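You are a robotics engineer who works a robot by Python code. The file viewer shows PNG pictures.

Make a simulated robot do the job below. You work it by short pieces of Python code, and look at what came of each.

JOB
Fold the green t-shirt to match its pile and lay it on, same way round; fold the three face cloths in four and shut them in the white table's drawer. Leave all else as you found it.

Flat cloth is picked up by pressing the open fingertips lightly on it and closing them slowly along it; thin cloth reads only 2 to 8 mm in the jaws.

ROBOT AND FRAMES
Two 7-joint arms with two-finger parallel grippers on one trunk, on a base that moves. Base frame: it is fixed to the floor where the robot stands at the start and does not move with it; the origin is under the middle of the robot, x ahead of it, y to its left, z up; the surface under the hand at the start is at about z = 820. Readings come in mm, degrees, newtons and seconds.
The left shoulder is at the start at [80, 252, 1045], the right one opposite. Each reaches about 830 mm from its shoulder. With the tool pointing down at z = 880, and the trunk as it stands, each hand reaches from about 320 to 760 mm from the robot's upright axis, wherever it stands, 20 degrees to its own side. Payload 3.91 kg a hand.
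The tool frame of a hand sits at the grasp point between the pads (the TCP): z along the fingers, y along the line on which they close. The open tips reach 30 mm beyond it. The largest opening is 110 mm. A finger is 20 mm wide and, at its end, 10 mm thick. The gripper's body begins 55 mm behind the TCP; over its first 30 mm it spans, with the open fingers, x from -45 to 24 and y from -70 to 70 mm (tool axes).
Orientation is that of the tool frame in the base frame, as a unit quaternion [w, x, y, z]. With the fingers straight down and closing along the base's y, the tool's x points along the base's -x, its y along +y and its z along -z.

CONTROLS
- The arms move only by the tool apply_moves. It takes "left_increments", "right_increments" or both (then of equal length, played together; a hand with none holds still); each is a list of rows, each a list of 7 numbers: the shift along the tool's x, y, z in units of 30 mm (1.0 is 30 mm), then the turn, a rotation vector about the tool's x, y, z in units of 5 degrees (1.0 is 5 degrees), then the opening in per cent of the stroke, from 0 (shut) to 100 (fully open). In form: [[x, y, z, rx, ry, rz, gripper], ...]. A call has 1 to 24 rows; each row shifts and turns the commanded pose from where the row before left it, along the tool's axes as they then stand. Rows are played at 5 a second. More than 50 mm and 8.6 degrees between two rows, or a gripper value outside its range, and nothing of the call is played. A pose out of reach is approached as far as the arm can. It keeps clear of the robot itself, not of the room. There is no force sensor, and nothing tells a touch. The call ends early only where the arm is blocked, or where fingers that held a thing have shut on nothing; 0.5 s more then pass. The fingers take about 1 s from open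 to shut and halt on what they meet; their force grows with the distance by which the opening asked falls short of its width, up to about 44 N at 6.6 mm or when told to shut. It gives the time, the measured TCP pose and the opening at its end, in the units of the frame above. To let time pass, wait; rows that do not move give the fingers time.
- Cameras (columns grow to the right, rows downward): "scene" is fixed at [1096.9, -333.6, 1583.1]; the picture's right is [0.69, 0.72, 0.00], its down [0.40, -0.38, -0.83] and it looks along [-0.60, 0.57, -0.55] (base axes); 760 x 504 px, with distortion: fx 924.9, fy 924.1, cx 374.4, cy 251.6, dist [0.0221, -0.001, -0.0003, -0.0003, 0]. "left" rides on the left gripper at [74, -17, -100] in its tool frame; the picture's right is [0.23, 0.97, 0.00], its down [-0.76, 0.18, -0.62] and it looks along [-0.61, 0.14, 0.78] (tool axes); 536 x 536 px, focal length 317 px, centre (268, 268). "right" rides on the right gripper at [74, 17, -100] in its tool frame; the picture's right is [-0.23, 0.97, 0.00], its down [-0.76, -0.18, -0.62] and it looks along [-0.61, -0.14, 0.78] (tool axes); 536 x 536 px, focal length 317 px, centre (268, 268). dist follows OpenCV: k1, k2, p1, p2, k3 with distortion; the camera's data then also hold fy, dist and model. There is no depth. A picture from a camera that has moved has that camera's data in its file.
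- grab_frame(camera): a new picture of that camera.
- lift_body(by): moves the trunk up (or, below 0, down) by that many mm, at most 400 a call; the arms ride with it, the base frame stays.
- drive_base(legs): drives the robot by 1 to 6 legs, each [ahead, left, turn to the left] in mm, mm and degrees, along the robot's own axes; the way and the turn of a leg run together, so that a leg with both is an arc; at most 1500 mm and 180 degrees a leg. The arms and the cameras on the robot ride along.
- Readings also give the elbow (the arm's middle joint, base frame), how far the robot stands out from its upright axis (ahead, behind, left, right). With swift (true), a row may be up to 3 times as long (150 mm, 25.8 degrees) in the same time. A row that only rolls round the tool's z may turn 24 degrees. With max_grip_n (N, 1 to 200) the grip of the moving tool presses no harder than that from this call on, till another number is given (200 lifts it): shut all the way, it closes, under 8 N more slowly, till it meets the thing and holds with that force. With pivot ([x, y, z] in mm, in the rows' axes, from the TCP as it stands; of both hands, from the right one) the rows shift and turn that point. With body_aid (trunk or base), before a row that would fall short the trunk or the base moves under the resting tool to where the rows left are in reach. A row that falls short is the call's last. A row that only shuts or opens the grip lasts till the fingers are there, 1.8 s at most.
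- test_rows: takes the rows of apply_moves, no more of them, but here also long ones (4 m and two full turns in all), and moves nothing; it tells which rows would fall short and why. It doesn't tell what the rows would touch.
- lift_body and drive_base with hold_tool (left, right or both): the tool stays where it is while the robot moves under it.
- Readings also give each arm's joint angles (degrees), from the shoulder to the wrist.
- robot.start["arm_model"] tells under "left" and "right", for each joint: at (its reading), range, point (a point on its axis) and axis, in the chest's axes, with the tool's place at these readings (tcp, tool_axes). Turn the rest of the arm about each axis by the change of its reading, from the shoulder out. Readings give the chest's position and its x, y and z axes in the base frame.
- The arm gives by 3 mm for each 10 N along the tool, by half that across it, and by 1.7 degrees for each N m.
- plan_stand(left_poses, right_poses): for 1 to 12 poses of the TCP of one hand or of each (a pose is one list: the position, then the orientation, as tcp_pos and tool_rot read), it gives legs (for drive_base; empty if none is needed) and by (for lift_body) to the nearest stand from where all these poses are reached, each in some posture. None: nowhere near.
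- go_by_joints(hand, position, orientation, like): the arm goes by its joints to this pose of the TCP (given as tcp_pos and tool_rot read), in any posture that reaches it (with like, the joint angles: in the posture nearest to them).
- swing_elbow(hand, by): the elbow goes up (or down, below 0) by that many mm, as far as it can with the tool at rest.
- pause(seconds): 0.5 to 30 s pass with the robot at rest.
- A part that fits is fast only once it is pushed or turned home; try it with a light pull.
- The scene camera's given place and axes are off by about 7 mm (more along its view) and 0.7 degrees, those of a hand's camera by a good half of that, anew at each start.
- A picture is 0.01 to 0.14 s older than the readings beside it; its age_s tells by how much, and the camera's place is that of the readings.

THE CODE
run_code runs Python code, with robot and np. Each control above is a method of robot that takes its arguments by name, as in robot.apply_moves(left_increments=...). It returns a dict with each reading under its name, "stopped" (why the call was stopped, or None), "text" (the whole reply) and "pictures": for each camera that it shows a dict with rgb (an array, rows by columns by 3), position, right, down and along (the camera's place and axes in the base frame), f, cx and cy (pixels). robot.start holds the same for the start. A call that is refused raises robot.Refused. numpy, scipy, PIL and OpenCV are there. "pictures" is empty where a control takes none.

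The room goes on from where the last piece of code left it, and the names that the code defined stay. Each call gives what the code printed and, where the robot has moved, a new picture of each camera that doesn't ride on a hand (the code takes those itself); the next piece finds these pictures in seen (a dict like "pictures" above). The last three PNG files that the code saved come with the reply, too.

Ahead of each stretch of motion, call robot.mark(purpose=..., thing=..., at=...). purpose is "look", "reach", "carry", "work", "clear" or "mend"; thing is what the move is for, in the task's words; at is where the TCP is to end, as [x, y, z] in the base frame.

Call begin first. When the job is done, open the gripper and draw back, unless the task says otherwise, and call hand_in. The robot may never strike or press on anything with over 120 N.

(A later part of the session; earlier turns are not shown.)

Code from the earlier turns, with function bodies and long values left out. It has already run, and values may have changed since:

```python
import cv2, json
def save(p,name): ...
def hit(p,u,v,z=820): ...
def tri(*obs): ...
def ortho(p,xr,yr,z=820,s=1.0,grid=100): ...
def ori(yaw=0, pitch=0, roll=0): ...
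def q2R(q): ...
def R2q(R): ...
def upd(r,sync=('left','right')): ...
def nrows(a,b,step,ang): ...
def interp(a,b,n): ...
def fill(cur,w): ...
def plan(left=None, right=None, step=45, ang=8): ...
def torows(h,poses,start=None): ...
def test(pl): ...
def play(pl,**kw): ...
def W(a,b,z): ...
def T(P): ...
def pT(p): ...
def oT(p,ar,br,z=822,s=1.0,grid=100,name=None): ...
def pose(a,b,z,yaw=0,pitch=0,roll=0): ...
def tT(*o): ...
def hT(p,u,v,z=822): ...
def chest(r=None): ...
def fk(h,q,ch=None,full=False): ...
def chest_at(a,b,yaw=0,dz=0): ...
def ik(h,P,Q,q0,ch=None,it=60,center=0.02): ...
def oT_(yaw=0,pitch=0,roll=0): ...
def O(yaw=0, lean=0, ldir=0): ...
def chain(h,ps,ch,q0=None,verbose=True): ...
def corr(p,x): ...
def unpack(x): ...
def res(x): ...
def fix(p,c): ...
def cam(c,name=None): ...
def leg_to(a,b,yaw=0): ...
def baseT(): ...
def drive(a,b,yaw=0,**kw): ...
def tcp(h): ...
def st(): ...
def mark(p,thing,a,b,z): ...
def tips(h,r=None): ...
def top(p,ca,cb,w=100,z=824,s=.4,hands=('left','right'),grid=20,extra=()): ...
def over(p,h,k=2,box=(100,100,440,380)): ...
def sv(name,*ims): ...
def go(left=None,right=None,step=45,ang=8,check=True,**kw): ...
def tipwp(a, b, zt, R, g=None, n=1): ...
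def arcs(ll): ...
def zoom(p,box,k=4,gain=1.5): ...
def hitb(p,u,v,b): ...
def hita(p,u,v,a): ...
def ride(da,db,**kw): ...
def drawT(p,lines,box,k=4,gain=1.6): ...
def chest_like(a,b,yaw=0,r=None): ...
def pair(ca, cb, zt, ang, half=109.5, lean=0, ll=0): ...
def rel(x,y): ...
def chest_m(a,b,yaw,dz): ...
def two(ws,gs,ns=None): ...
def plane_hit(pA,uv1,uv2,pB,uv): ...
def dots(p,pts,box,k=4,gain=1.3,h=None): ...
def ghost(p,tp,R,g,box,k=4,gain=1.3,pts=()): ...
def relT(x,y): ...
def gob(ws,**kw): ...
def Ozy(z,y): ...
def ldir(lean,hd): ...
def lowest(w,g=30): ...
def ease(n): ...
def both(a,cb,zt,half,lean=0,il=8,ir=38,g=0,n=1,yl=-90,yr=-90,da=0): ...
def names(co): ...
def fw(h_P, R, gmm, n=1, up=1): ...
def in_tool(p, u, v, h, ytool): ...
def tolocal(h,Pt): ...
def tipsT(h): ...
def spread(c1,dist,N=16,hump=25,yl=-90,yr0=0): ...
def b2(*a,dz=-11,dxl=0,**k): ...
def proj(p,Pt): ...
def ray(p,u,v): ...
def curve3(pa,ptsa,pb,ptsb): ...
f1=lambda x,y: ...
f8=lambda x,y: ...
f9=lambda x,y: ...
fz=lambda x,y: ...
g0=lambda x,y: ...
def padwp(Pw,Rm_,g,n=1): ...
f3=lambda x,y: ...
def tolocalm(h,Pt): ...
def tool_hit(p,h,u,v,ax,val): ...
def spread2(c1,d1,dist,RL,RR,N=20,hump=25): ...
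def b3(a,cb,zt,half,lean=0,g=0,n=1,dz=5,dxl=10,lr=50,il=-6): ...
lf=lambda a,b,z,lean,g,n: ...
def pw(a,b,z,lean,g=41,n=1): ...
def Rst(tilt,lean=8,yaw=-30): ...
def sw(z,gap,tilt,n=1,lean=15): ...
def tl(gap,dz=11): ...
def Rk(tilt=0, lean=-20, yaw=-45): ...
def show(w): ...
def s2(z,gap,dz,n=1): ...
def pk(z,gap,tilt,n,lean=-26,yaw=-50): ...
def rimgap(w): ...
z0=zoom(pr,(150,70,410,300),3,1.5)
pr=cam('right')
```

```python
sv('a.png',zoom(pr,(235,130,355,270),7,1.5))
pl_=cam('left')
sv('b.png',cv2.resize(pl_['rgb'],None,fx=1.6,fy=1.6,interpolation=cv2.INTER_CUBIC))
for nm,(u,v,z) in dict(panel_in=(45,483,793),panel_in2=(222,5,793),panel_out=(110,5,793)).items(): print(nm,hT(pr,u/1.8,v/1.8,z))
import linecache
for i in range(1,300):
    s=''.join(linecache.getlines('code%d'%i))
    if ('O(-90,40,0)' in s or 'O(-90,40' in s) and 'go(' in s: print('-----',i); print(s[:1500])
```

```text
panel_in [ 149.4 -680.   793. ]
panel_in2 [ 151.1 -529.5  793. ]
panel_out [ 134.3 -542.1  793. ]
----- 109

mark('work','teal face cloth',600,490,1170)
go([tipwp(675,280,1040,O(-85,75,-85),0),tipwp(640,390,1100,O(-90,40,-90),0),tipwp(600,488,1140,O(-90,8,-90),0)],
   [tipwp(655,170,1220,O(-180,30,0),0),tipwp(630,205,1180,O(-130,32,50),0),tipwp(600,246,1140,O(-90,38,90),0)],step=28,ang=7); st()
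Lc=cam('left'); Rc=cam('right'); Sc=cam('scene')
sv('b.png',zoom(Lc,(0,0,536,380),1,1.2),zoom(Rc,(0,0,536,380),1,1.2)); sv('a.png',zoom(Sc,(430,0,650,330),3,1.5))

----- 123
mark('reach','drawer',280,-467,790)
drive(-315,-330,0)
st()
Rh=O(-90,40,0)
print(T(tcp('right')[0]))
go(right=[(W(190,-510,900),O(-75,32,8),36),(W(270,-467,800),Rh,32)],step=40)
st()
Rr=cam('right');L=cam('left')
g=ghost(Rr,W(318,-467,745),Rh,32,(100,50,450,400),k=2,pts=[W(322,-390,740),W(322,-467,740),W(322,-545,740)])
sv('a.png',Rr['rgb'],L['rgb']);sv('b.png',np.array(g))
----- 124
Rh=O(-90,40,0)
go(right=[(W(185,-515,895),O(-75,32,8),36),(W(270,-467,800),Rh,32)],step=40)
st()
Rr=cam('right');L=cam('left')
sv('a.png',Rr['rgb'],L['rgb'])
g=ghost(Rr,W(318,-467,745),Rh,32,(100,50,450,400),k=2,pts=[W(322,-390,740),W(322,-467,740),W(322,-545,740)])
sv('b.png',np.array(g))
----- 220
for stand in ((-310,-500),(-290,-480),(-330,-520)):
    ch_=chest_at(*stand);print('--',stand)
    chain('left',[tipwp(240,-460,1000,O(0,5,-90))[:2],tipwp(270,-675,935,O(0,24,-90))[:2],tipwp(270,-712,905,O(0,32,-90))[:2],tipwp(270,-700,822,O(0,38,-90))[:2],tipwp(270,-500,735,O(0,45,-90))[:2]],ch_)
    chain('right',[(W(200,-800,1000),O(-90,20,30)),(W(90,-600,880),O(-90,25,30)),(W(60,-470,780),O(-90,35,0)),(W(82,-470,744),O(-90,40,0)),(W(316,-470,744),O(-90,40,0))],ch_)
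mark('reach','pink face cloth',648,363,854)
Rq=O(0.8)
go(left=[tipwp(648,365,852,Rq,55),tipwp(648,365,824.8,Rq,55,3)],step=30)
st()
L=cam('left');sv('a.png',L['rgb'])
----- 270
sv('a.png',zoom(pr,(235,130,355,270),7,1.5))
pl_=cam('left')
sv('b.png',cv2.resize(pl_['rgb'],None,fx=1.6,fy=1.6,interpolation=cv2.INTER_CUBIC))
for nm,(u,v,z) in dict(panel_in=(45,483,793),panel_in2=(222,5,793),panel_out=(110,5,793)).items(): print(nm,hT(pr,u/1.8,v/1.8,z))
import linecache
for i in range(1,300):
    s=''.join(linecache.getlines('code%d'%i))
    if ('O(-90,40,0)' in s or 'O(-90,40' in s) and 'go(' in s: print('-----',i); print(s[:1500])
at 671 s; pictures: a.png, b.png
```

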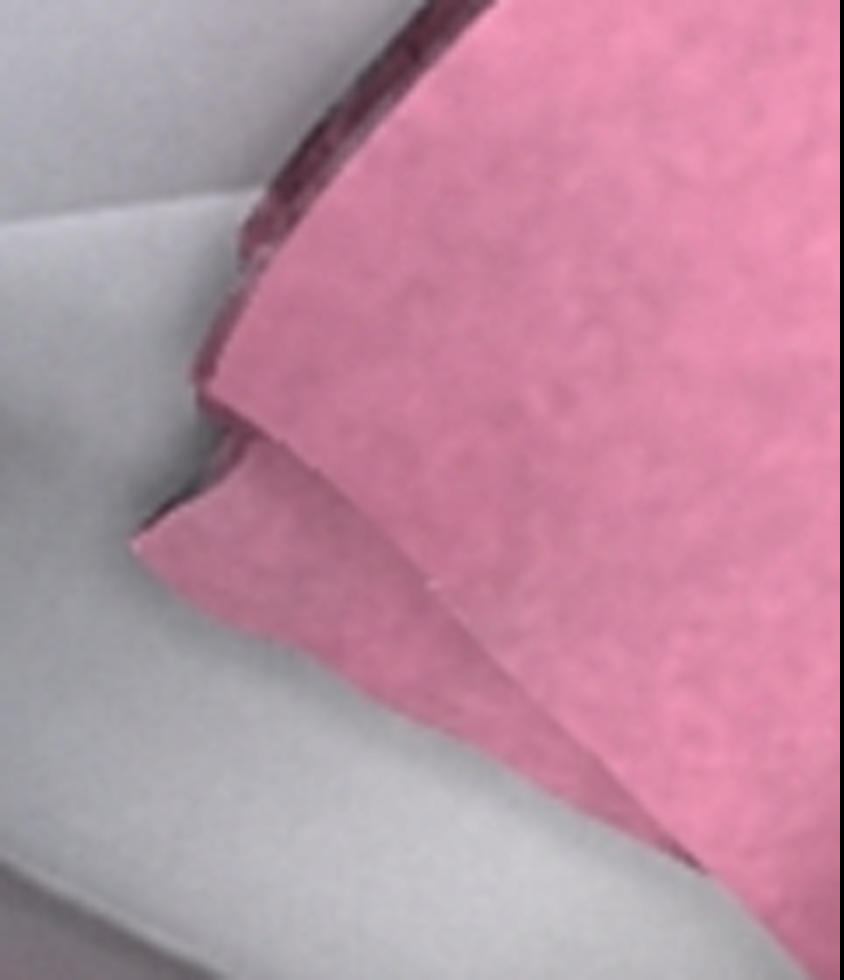

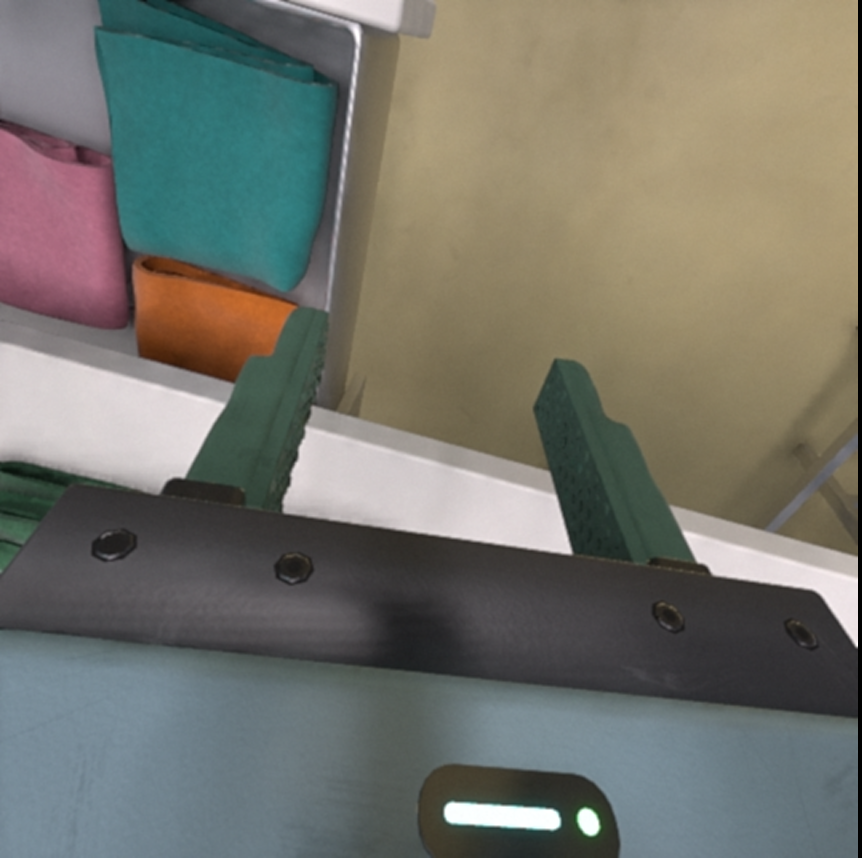

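```python
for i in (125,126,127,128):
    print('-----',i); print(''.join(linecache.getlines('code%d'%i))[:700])
Rh=O(-90,40,0)
pathH=[(W(155,-530,880),O(-66,16,0),55),(W(78,-490,835),O(-86,31,0),36),(W(58,-470,780),O(-90,38,0),32)]
test(plan(right=pathH+[(W(82,-470,744),Rh,32),(W(316,-470,744),Rh,32)]))
for w in pathH+[(W(82,-470,744),Rh,32)]: show(w)
```

```text
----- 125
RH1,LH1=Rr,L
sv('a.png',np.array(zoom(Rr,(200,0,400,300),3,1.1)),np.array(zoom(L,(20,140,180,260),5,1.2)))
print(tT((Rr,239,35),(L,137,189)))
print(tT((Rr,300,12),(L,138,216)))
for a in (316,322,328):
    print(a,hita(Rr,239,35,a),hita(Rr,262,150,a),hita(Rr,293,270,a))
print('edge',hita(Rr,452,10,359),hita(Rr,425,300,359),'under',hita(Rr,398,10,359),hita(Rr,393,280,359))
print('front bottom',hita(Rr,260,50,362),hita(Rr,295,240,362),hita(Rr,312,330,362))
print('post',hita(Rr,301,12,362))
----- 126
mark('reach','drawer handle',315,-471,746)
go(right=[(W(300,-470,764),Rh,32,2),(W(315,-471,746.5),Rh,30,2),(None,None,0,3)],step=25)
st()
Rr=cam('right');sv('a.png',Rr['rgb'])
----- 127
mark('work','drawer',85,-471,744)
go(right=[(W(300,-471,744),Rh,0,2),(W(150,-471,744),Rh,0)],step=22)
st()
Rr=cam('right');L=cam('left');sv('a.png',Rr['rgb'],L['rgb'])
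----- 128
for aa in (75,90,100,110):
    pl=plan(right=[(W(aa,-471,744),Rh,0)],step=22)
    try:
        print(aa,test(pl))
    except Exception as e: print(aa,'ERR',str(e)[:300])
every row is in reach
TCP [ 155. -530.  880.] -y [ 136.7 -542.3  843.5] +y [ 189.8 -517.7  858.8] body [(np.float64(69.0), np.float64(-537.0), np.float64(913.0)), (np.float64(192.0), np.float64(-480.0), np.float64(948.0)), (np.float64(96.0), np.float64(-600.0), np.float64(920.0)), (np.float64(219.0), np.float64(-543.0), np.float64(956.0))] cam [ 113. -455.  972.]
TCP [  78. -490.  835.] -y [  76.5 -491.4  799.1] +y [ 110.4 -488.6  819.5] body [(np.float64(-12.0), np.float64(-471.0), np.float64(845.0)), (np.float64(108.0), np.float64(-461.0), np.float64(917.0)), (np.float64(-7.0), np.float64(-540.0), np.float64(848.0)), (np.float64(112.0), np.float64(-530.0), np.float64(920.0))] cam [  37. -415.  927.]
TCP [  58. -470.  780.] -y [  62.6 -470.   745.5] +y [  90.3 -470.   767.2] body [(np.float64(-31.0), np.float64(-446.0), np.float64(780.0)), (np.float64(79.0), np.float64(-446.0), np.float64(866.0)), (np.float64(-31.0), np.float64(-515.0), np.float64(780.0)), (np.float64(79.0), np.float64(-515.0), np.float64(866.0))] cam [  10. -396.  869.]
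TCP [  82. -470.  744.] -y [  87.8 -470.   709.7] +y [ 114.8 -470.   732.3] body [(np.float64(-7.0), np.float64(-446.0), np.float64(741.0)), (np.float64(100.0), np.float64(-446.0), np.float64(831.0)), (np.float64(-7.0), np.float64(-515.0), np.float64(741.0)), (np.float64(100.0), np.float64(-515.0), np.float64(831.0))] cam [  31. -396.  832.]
at 671 s; pictures: scene
```

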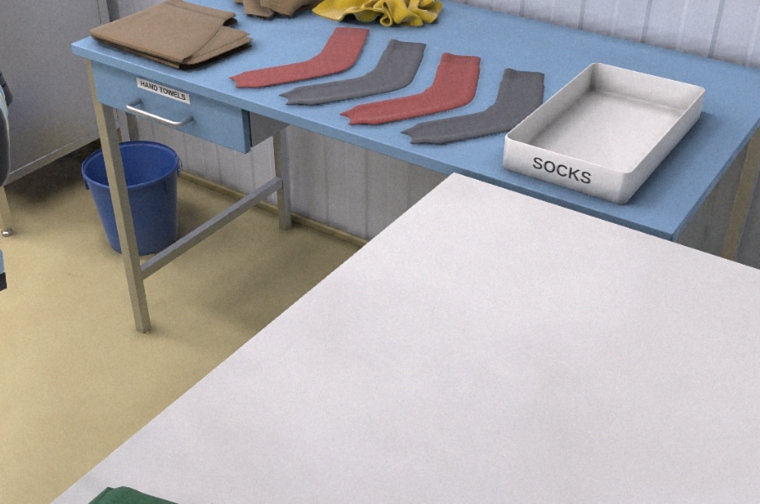

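```python
mark('reach','drawer handle',83,-470,745)
go(right=pathH,step=35)
st()
pr=cam('right')
sv('a.png',cv2.resize(pr['rgb'],None,fx=1.7,fy=1.7,interpolation=cv2.INTER_CUBIC))
sv('b.png',top(pr,110,-470,w=110,z=738,s=.3,hands=('right',)))
```

```text
right err [ 0.5 -0.9  0. ] ang 0.2 grip 35.7
left [ 224.9 -196.   959.9] grip 66.0 J [145.0, 52.0, -101.0, 97.0, 110.0, -89.0, 46.0] elb [ -11.   29. 1117.]
right [  58.3 -471.   780. ] grip 35.7 J [121.0, 5.0, -111.0, 130.0, -136.0, 100.0, 38.0] elb [  95. -726. 1012.]
base (array([-314.3, -462.5]), -1.4) t 673.8 trunk [-301.0, 214.0]
at 674 s; pictures: scene, a.png, b.png
```

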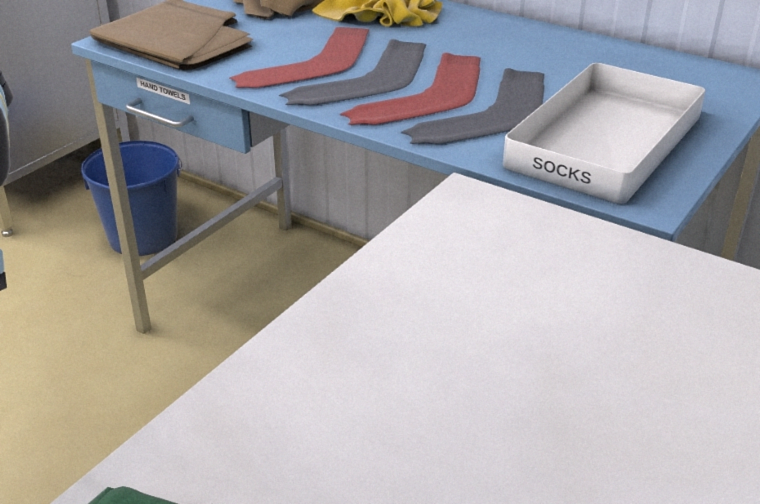

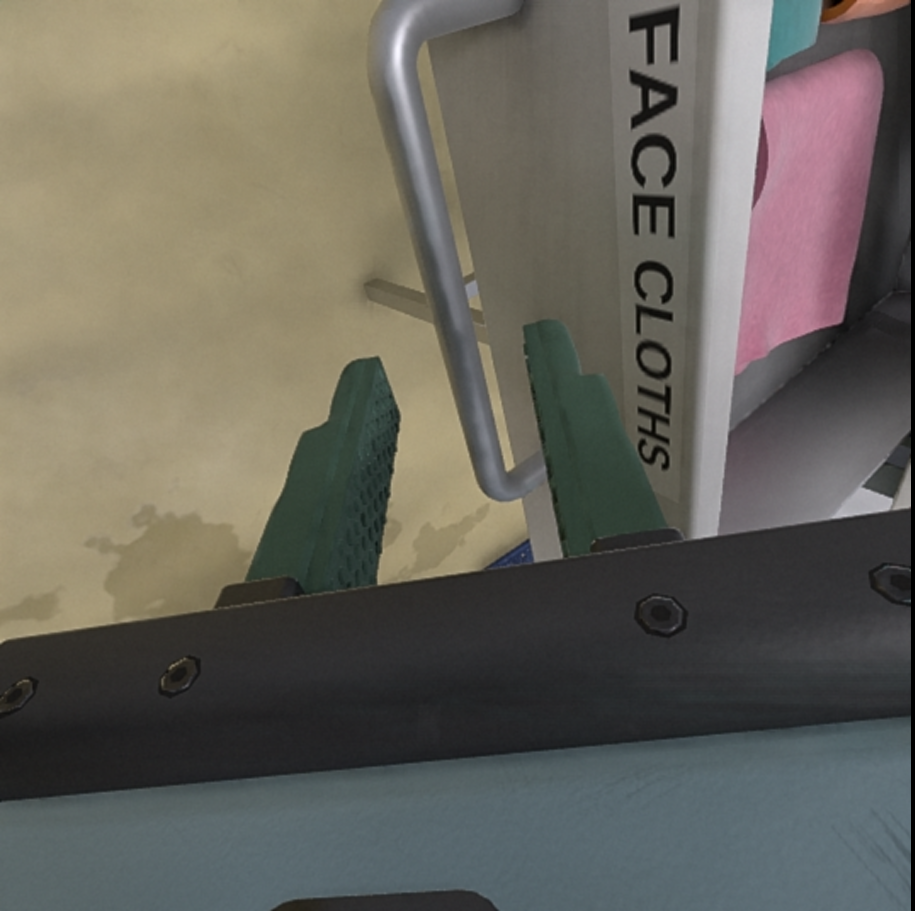

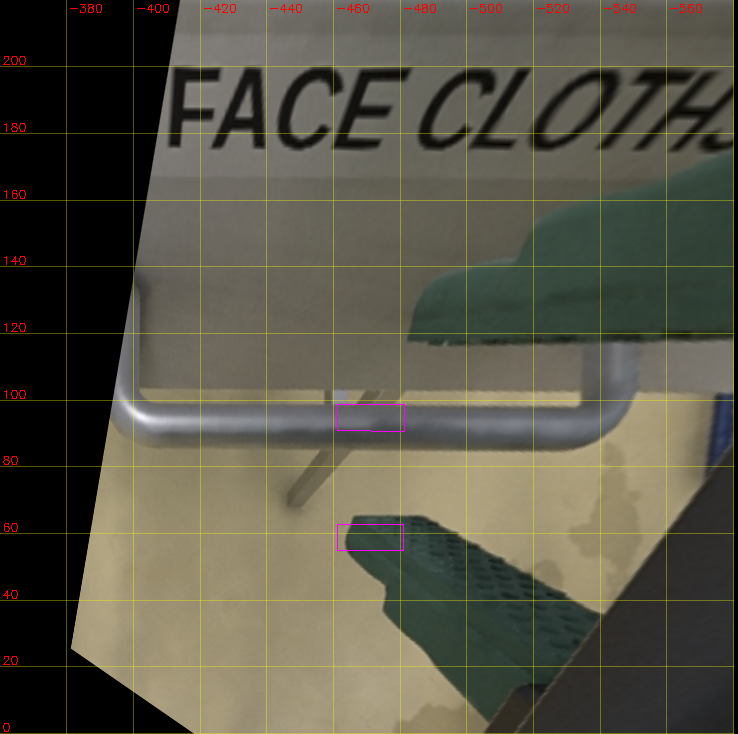

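```python
go(right=[(W(70,-470,762),Rh,32,1),(W(83.5,-470,746),Rh,30,2),(None,None,0,3)],step=25)
st()
mark('work','drawer',317,-470,745)
aa=[88,98,114,135,157,179,201,223,245,265,282,294,302]
go(right=[(W(a,-470,745),Rh,0,1) for a in aa],step=30)
st()
pr=cam('right')
sv('a.png',cv2.resize(pr['rgb'],None,fx=1.7,fy=1.7,interpolation=cv2.INTER_CUBIC))
```

```text
right err [-0.1 -1.1 -0.3] ang 0.2 grip 11.7
left [ 224.7 -196.1  959.5] grip 66.0 J [145.0, 52.0, -101.0, 97.0, 110.0, -88.0, 46.0] elb [ -11.   29. 1117.]
right [  83.2 -471.   745.7] grip 11.7 J [118.0, 6.0, -116.0, 125.0, -143.0, 95.0, 36.0] elb [  92. -728.  997.]
base (array([-314.3, -462.5]), -1.4) t 675.6 trunk [-301.0, 214.0]
right err [-4.4 -3.8  0.9] ang 1.0 grip 11.7
left [ 223.3 -196.4  960.1] grip 66.0 J [145.0, 52.0, -101.0, 97.0, 109.0, -88.0, 46.0] elb [ -11.   29. 1117.]
right [ 296.8 -472.7  745.9] grip 11.7 J [121.0, 8.0, -113.0, 87.0, -134.0, 66.0, 7.0] elb [  93. -741. 1016.]
base (array([-314.3, -462.5]), -1.4) t 678.6 trunk [-301.0, 214.0]
at 679 s; pictures: scene, a.png
```

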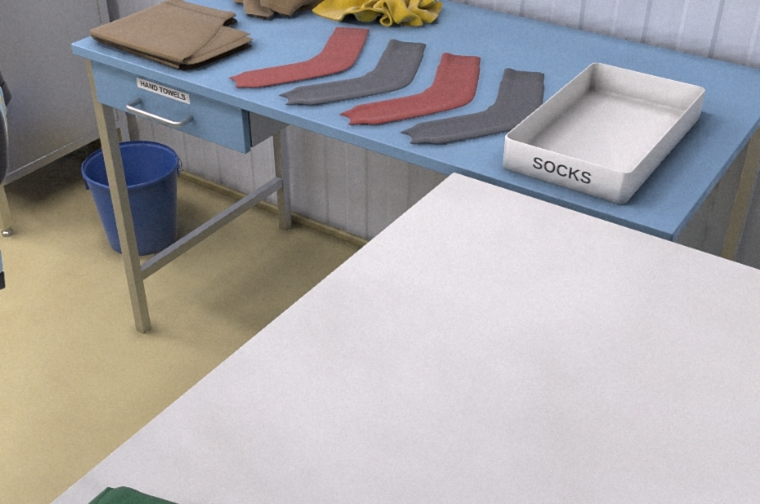

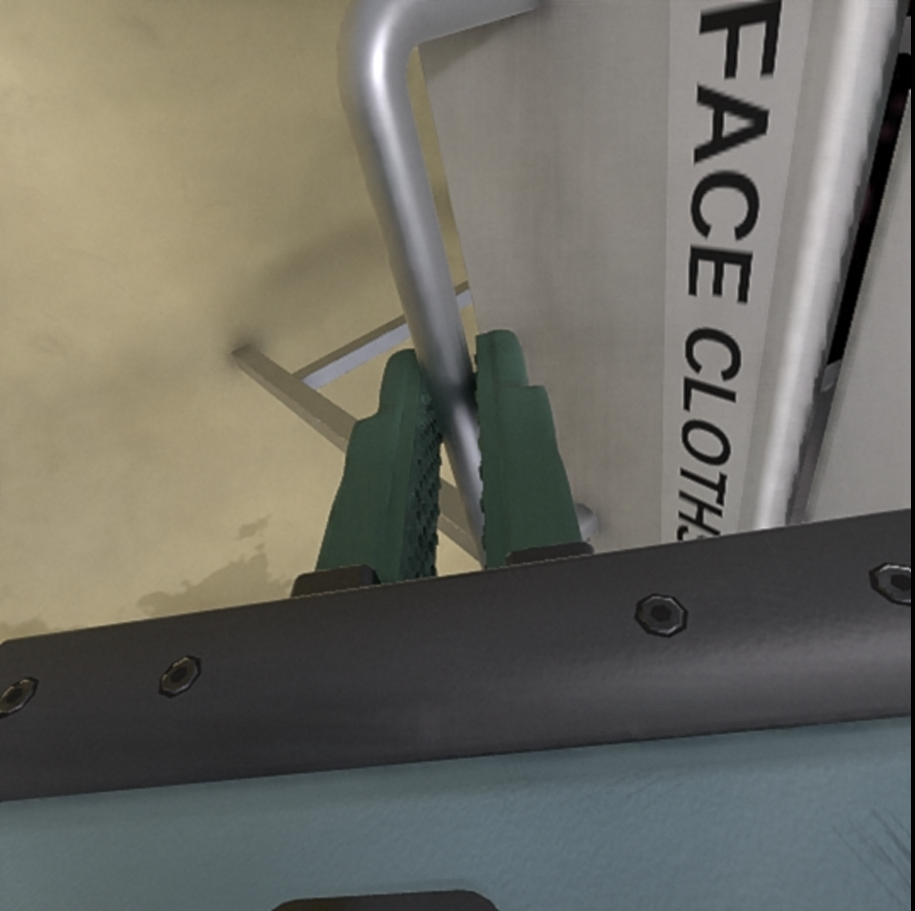

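```python
go(right=[(W(320,-471,745),Rh,0,4)])
st()
p1=cam('right')
go(right=[(W(324.5,-471,745),Rh,0,2)])
st()
pr=cam('right')
sv('a.png',p1['rgb'],pr['rgb'])
```

```text
right err [-5.6 -3.5  0.7] ang 1.0 grip 11.7
left [ 223.2 -196.2  960.4] grip 66.0 J [145.0, 52.0, -101.0, 97.0, 109.0, -88.0, 46.0] elb [ -11.   29. 1117.]
right [ 313.8 -473.2  745.7] grip 11.7 J [121.0, 7.0, -113.0, 83.0, -133.0, 64.0, 4.0] elb [  94. -736. 1014.]
base (array([-314.3, -462.5]), -1.4) t 679.6 trunk [-301.0, 214.0]
right err [-10.   -4.5   0.7] ang 1.0 grip 11.7
left [ 222.6 -196.6  961. ] grip 66.0 J [145.0, 52.0, -101.0, 97.0, 110.0, -88.0, 46.0] elb [ -11.   28. 1117.]
right [ 313.8 -473.2  745.7] grip 11.7 J [121.0, 7.0, -113.0, 83.0, -133.0, 63.0, 4.0] elb [  93. -736. 1013.]
base (array([-314.5, -462.5]), -1.4) t 680.1 trunk [-301.0, 214.0]
at 680 s; pictures: scene, a.png
```

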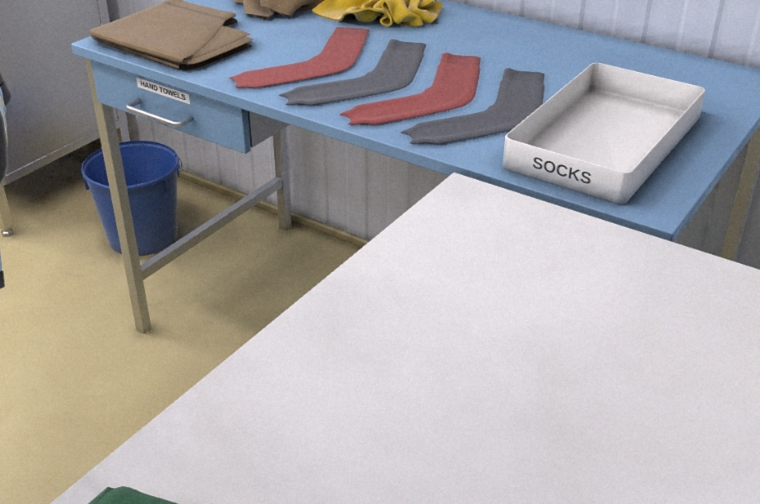

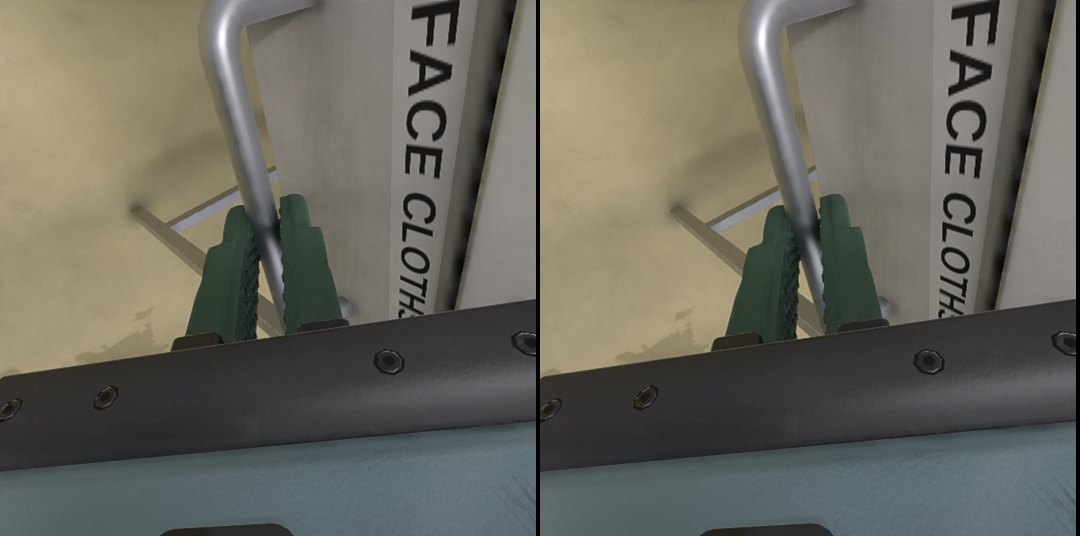

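```python
mark('clear','drawer handle',190,-560,930)
go(right=[(W(315.5,-472,745.5),Rh,0,1),(W(314.5,-472,745.5),Rh,30,2),(W(298,-472,765),Rh,32,2),(W(268,-474,800),Rh,36,1),(W(190,-560,930),O(-55,25,10),90)],
   left=[(None,None,60,1),(None,None,60,2),(None,None,60,2),(None,None,65,1),(W(190,-190,1000),O(0,14,-30),90)],step=35)
st()
pr=cam('right'); pl_=cam('left'); ps=cam('scene')
sv('a.png',cv2.resize(pl_['rgb'],None,fx=1.4,fy=1.4,interpolation=cv2.INTER_CUBIC),cv2.resize(pr['rgb'],None,fx=1.4,fy=1.4,interpolation=cv2.INTER_CUBIC))
```

```text
left err [-0.5 -0.6 -0.3] ang 0.3 grip 99.0
right err [ 0.3 -0.4  0.6] ang 0.2 grip 99.3
left [ 189.4 -190.5  999.7] grip 99.0 J [151.0, 60.0, -98.0, 112.0, 103.0, -87.0, 54.0] elb [ -52.   59. 1123.]
right [ 190.2 -560.5  930.6] grip 99.3 J [147.0, 31.0, -105.0, 118.0, -98.0, 72.0, -38.0] elb [  36. -869. 1153.]
base (array([-314.2, -462.4]), -1.4) t 683.3 trunk [-301.0, 214.0]
at 683 s; pictures: scene, a.png
```

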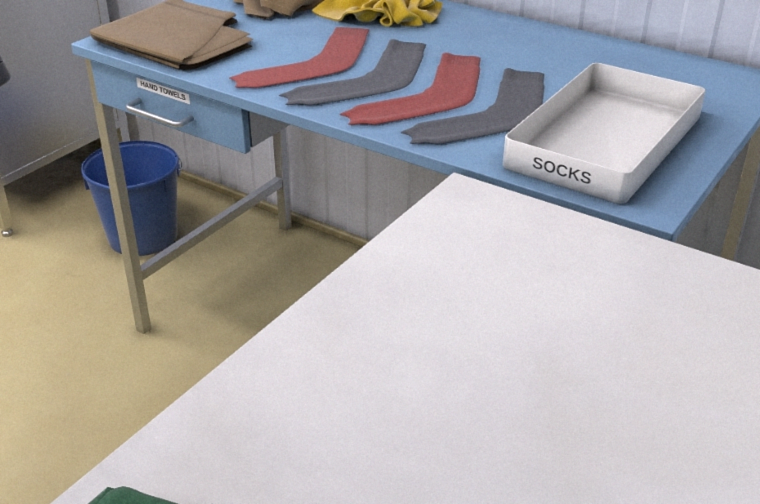

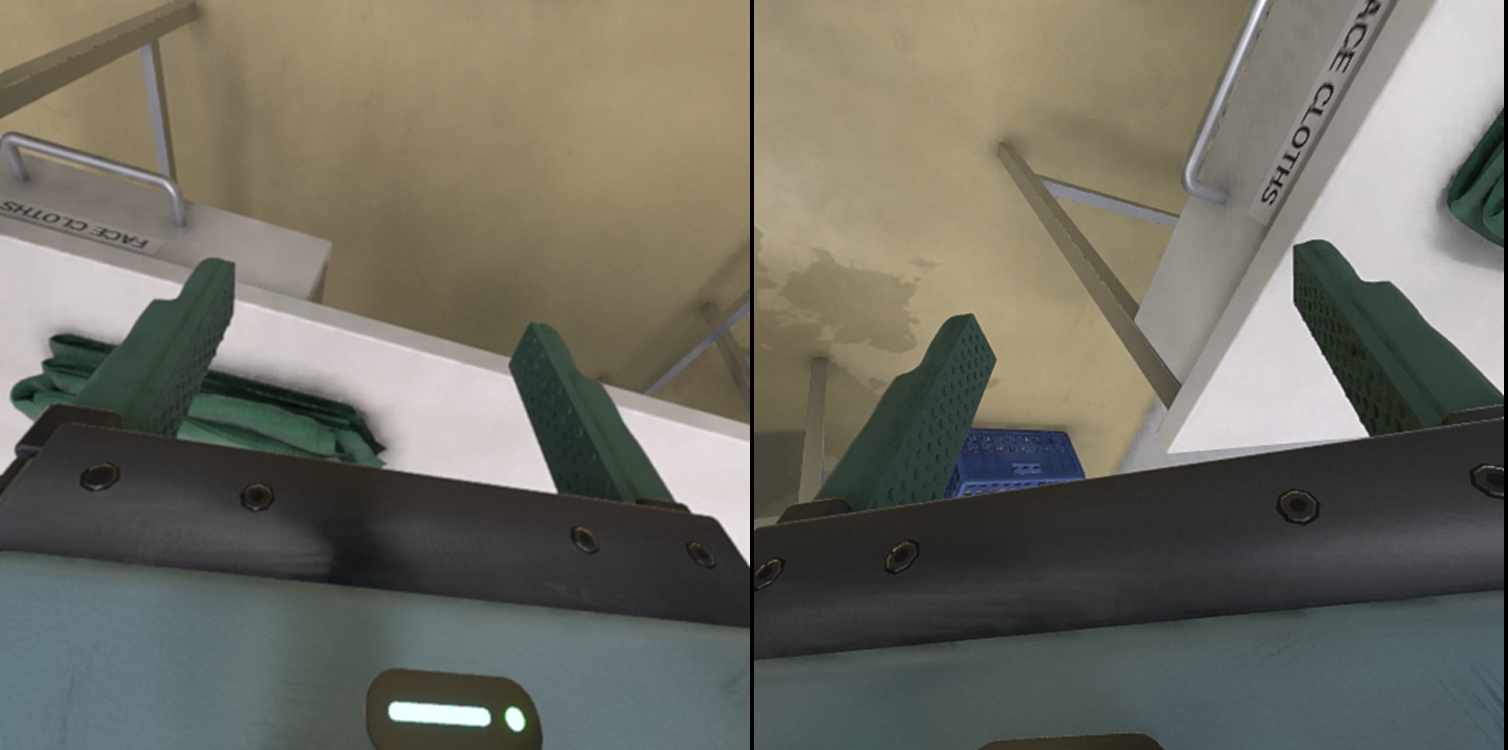

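```python
print('bar',hT(pl_,95/1.4,158/1.4,738),hT(pr,(1222-754)/1.4,90/1.4,738))
s0=robot.start['pictures']['scene']['rgb']
sv('a.png',s0,ps['rgb'])
sv('b.png',zoom(pl_,(0,215,300,345),4,1.3))
```

```text
bar [ 318.7 -461.1  738. ] [ 324.1 -486.4  738. ]
at 683 s; pictures: a.png, b.png
```

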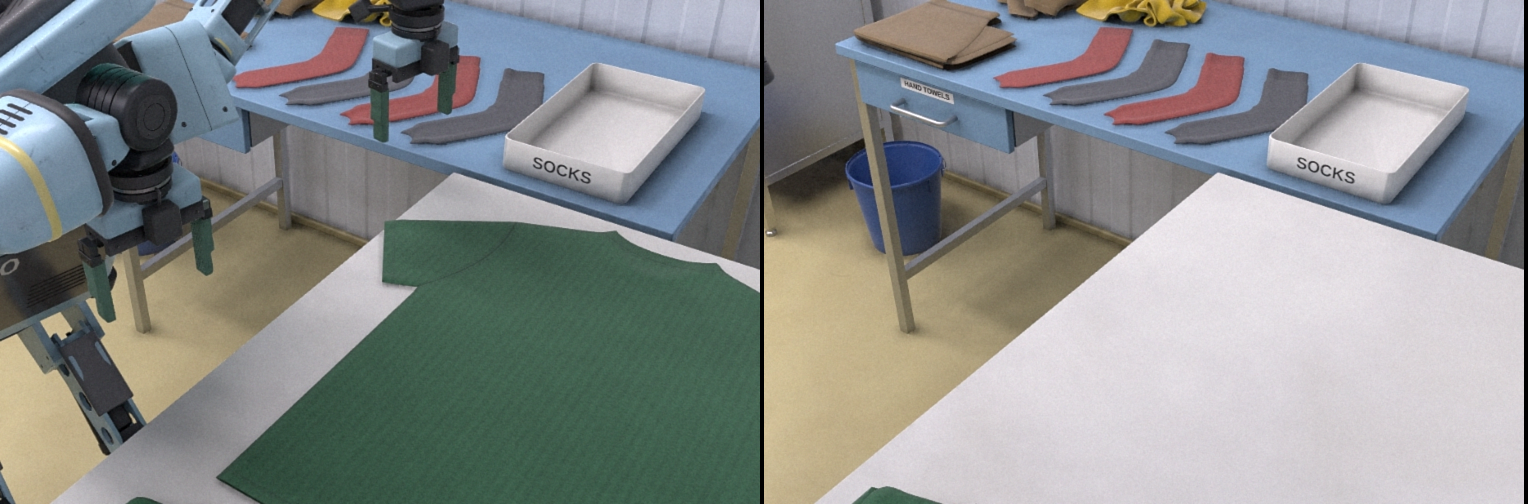

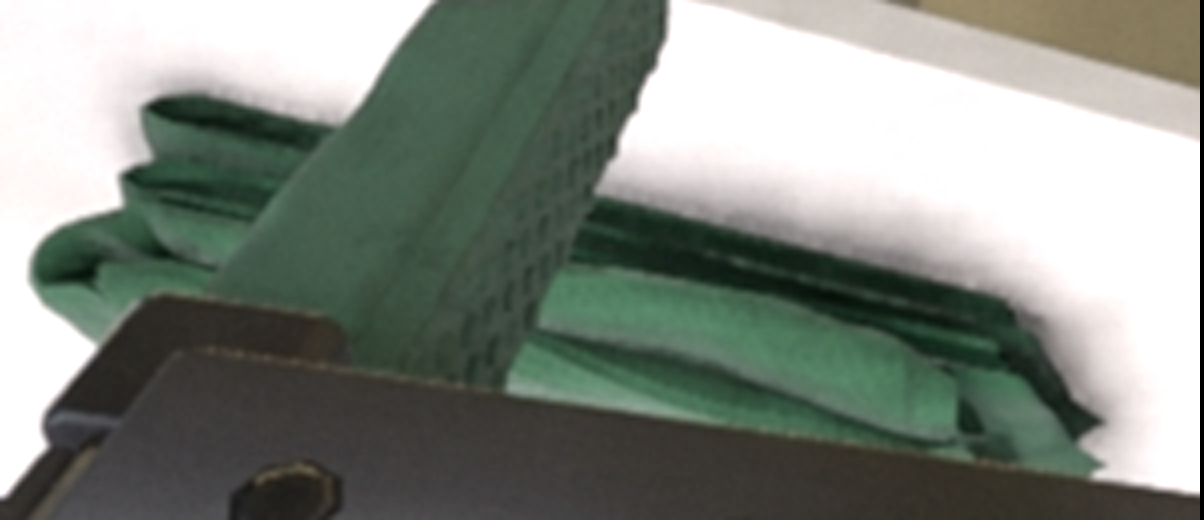

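Request:
hand_in()

```text
Handed in.
```

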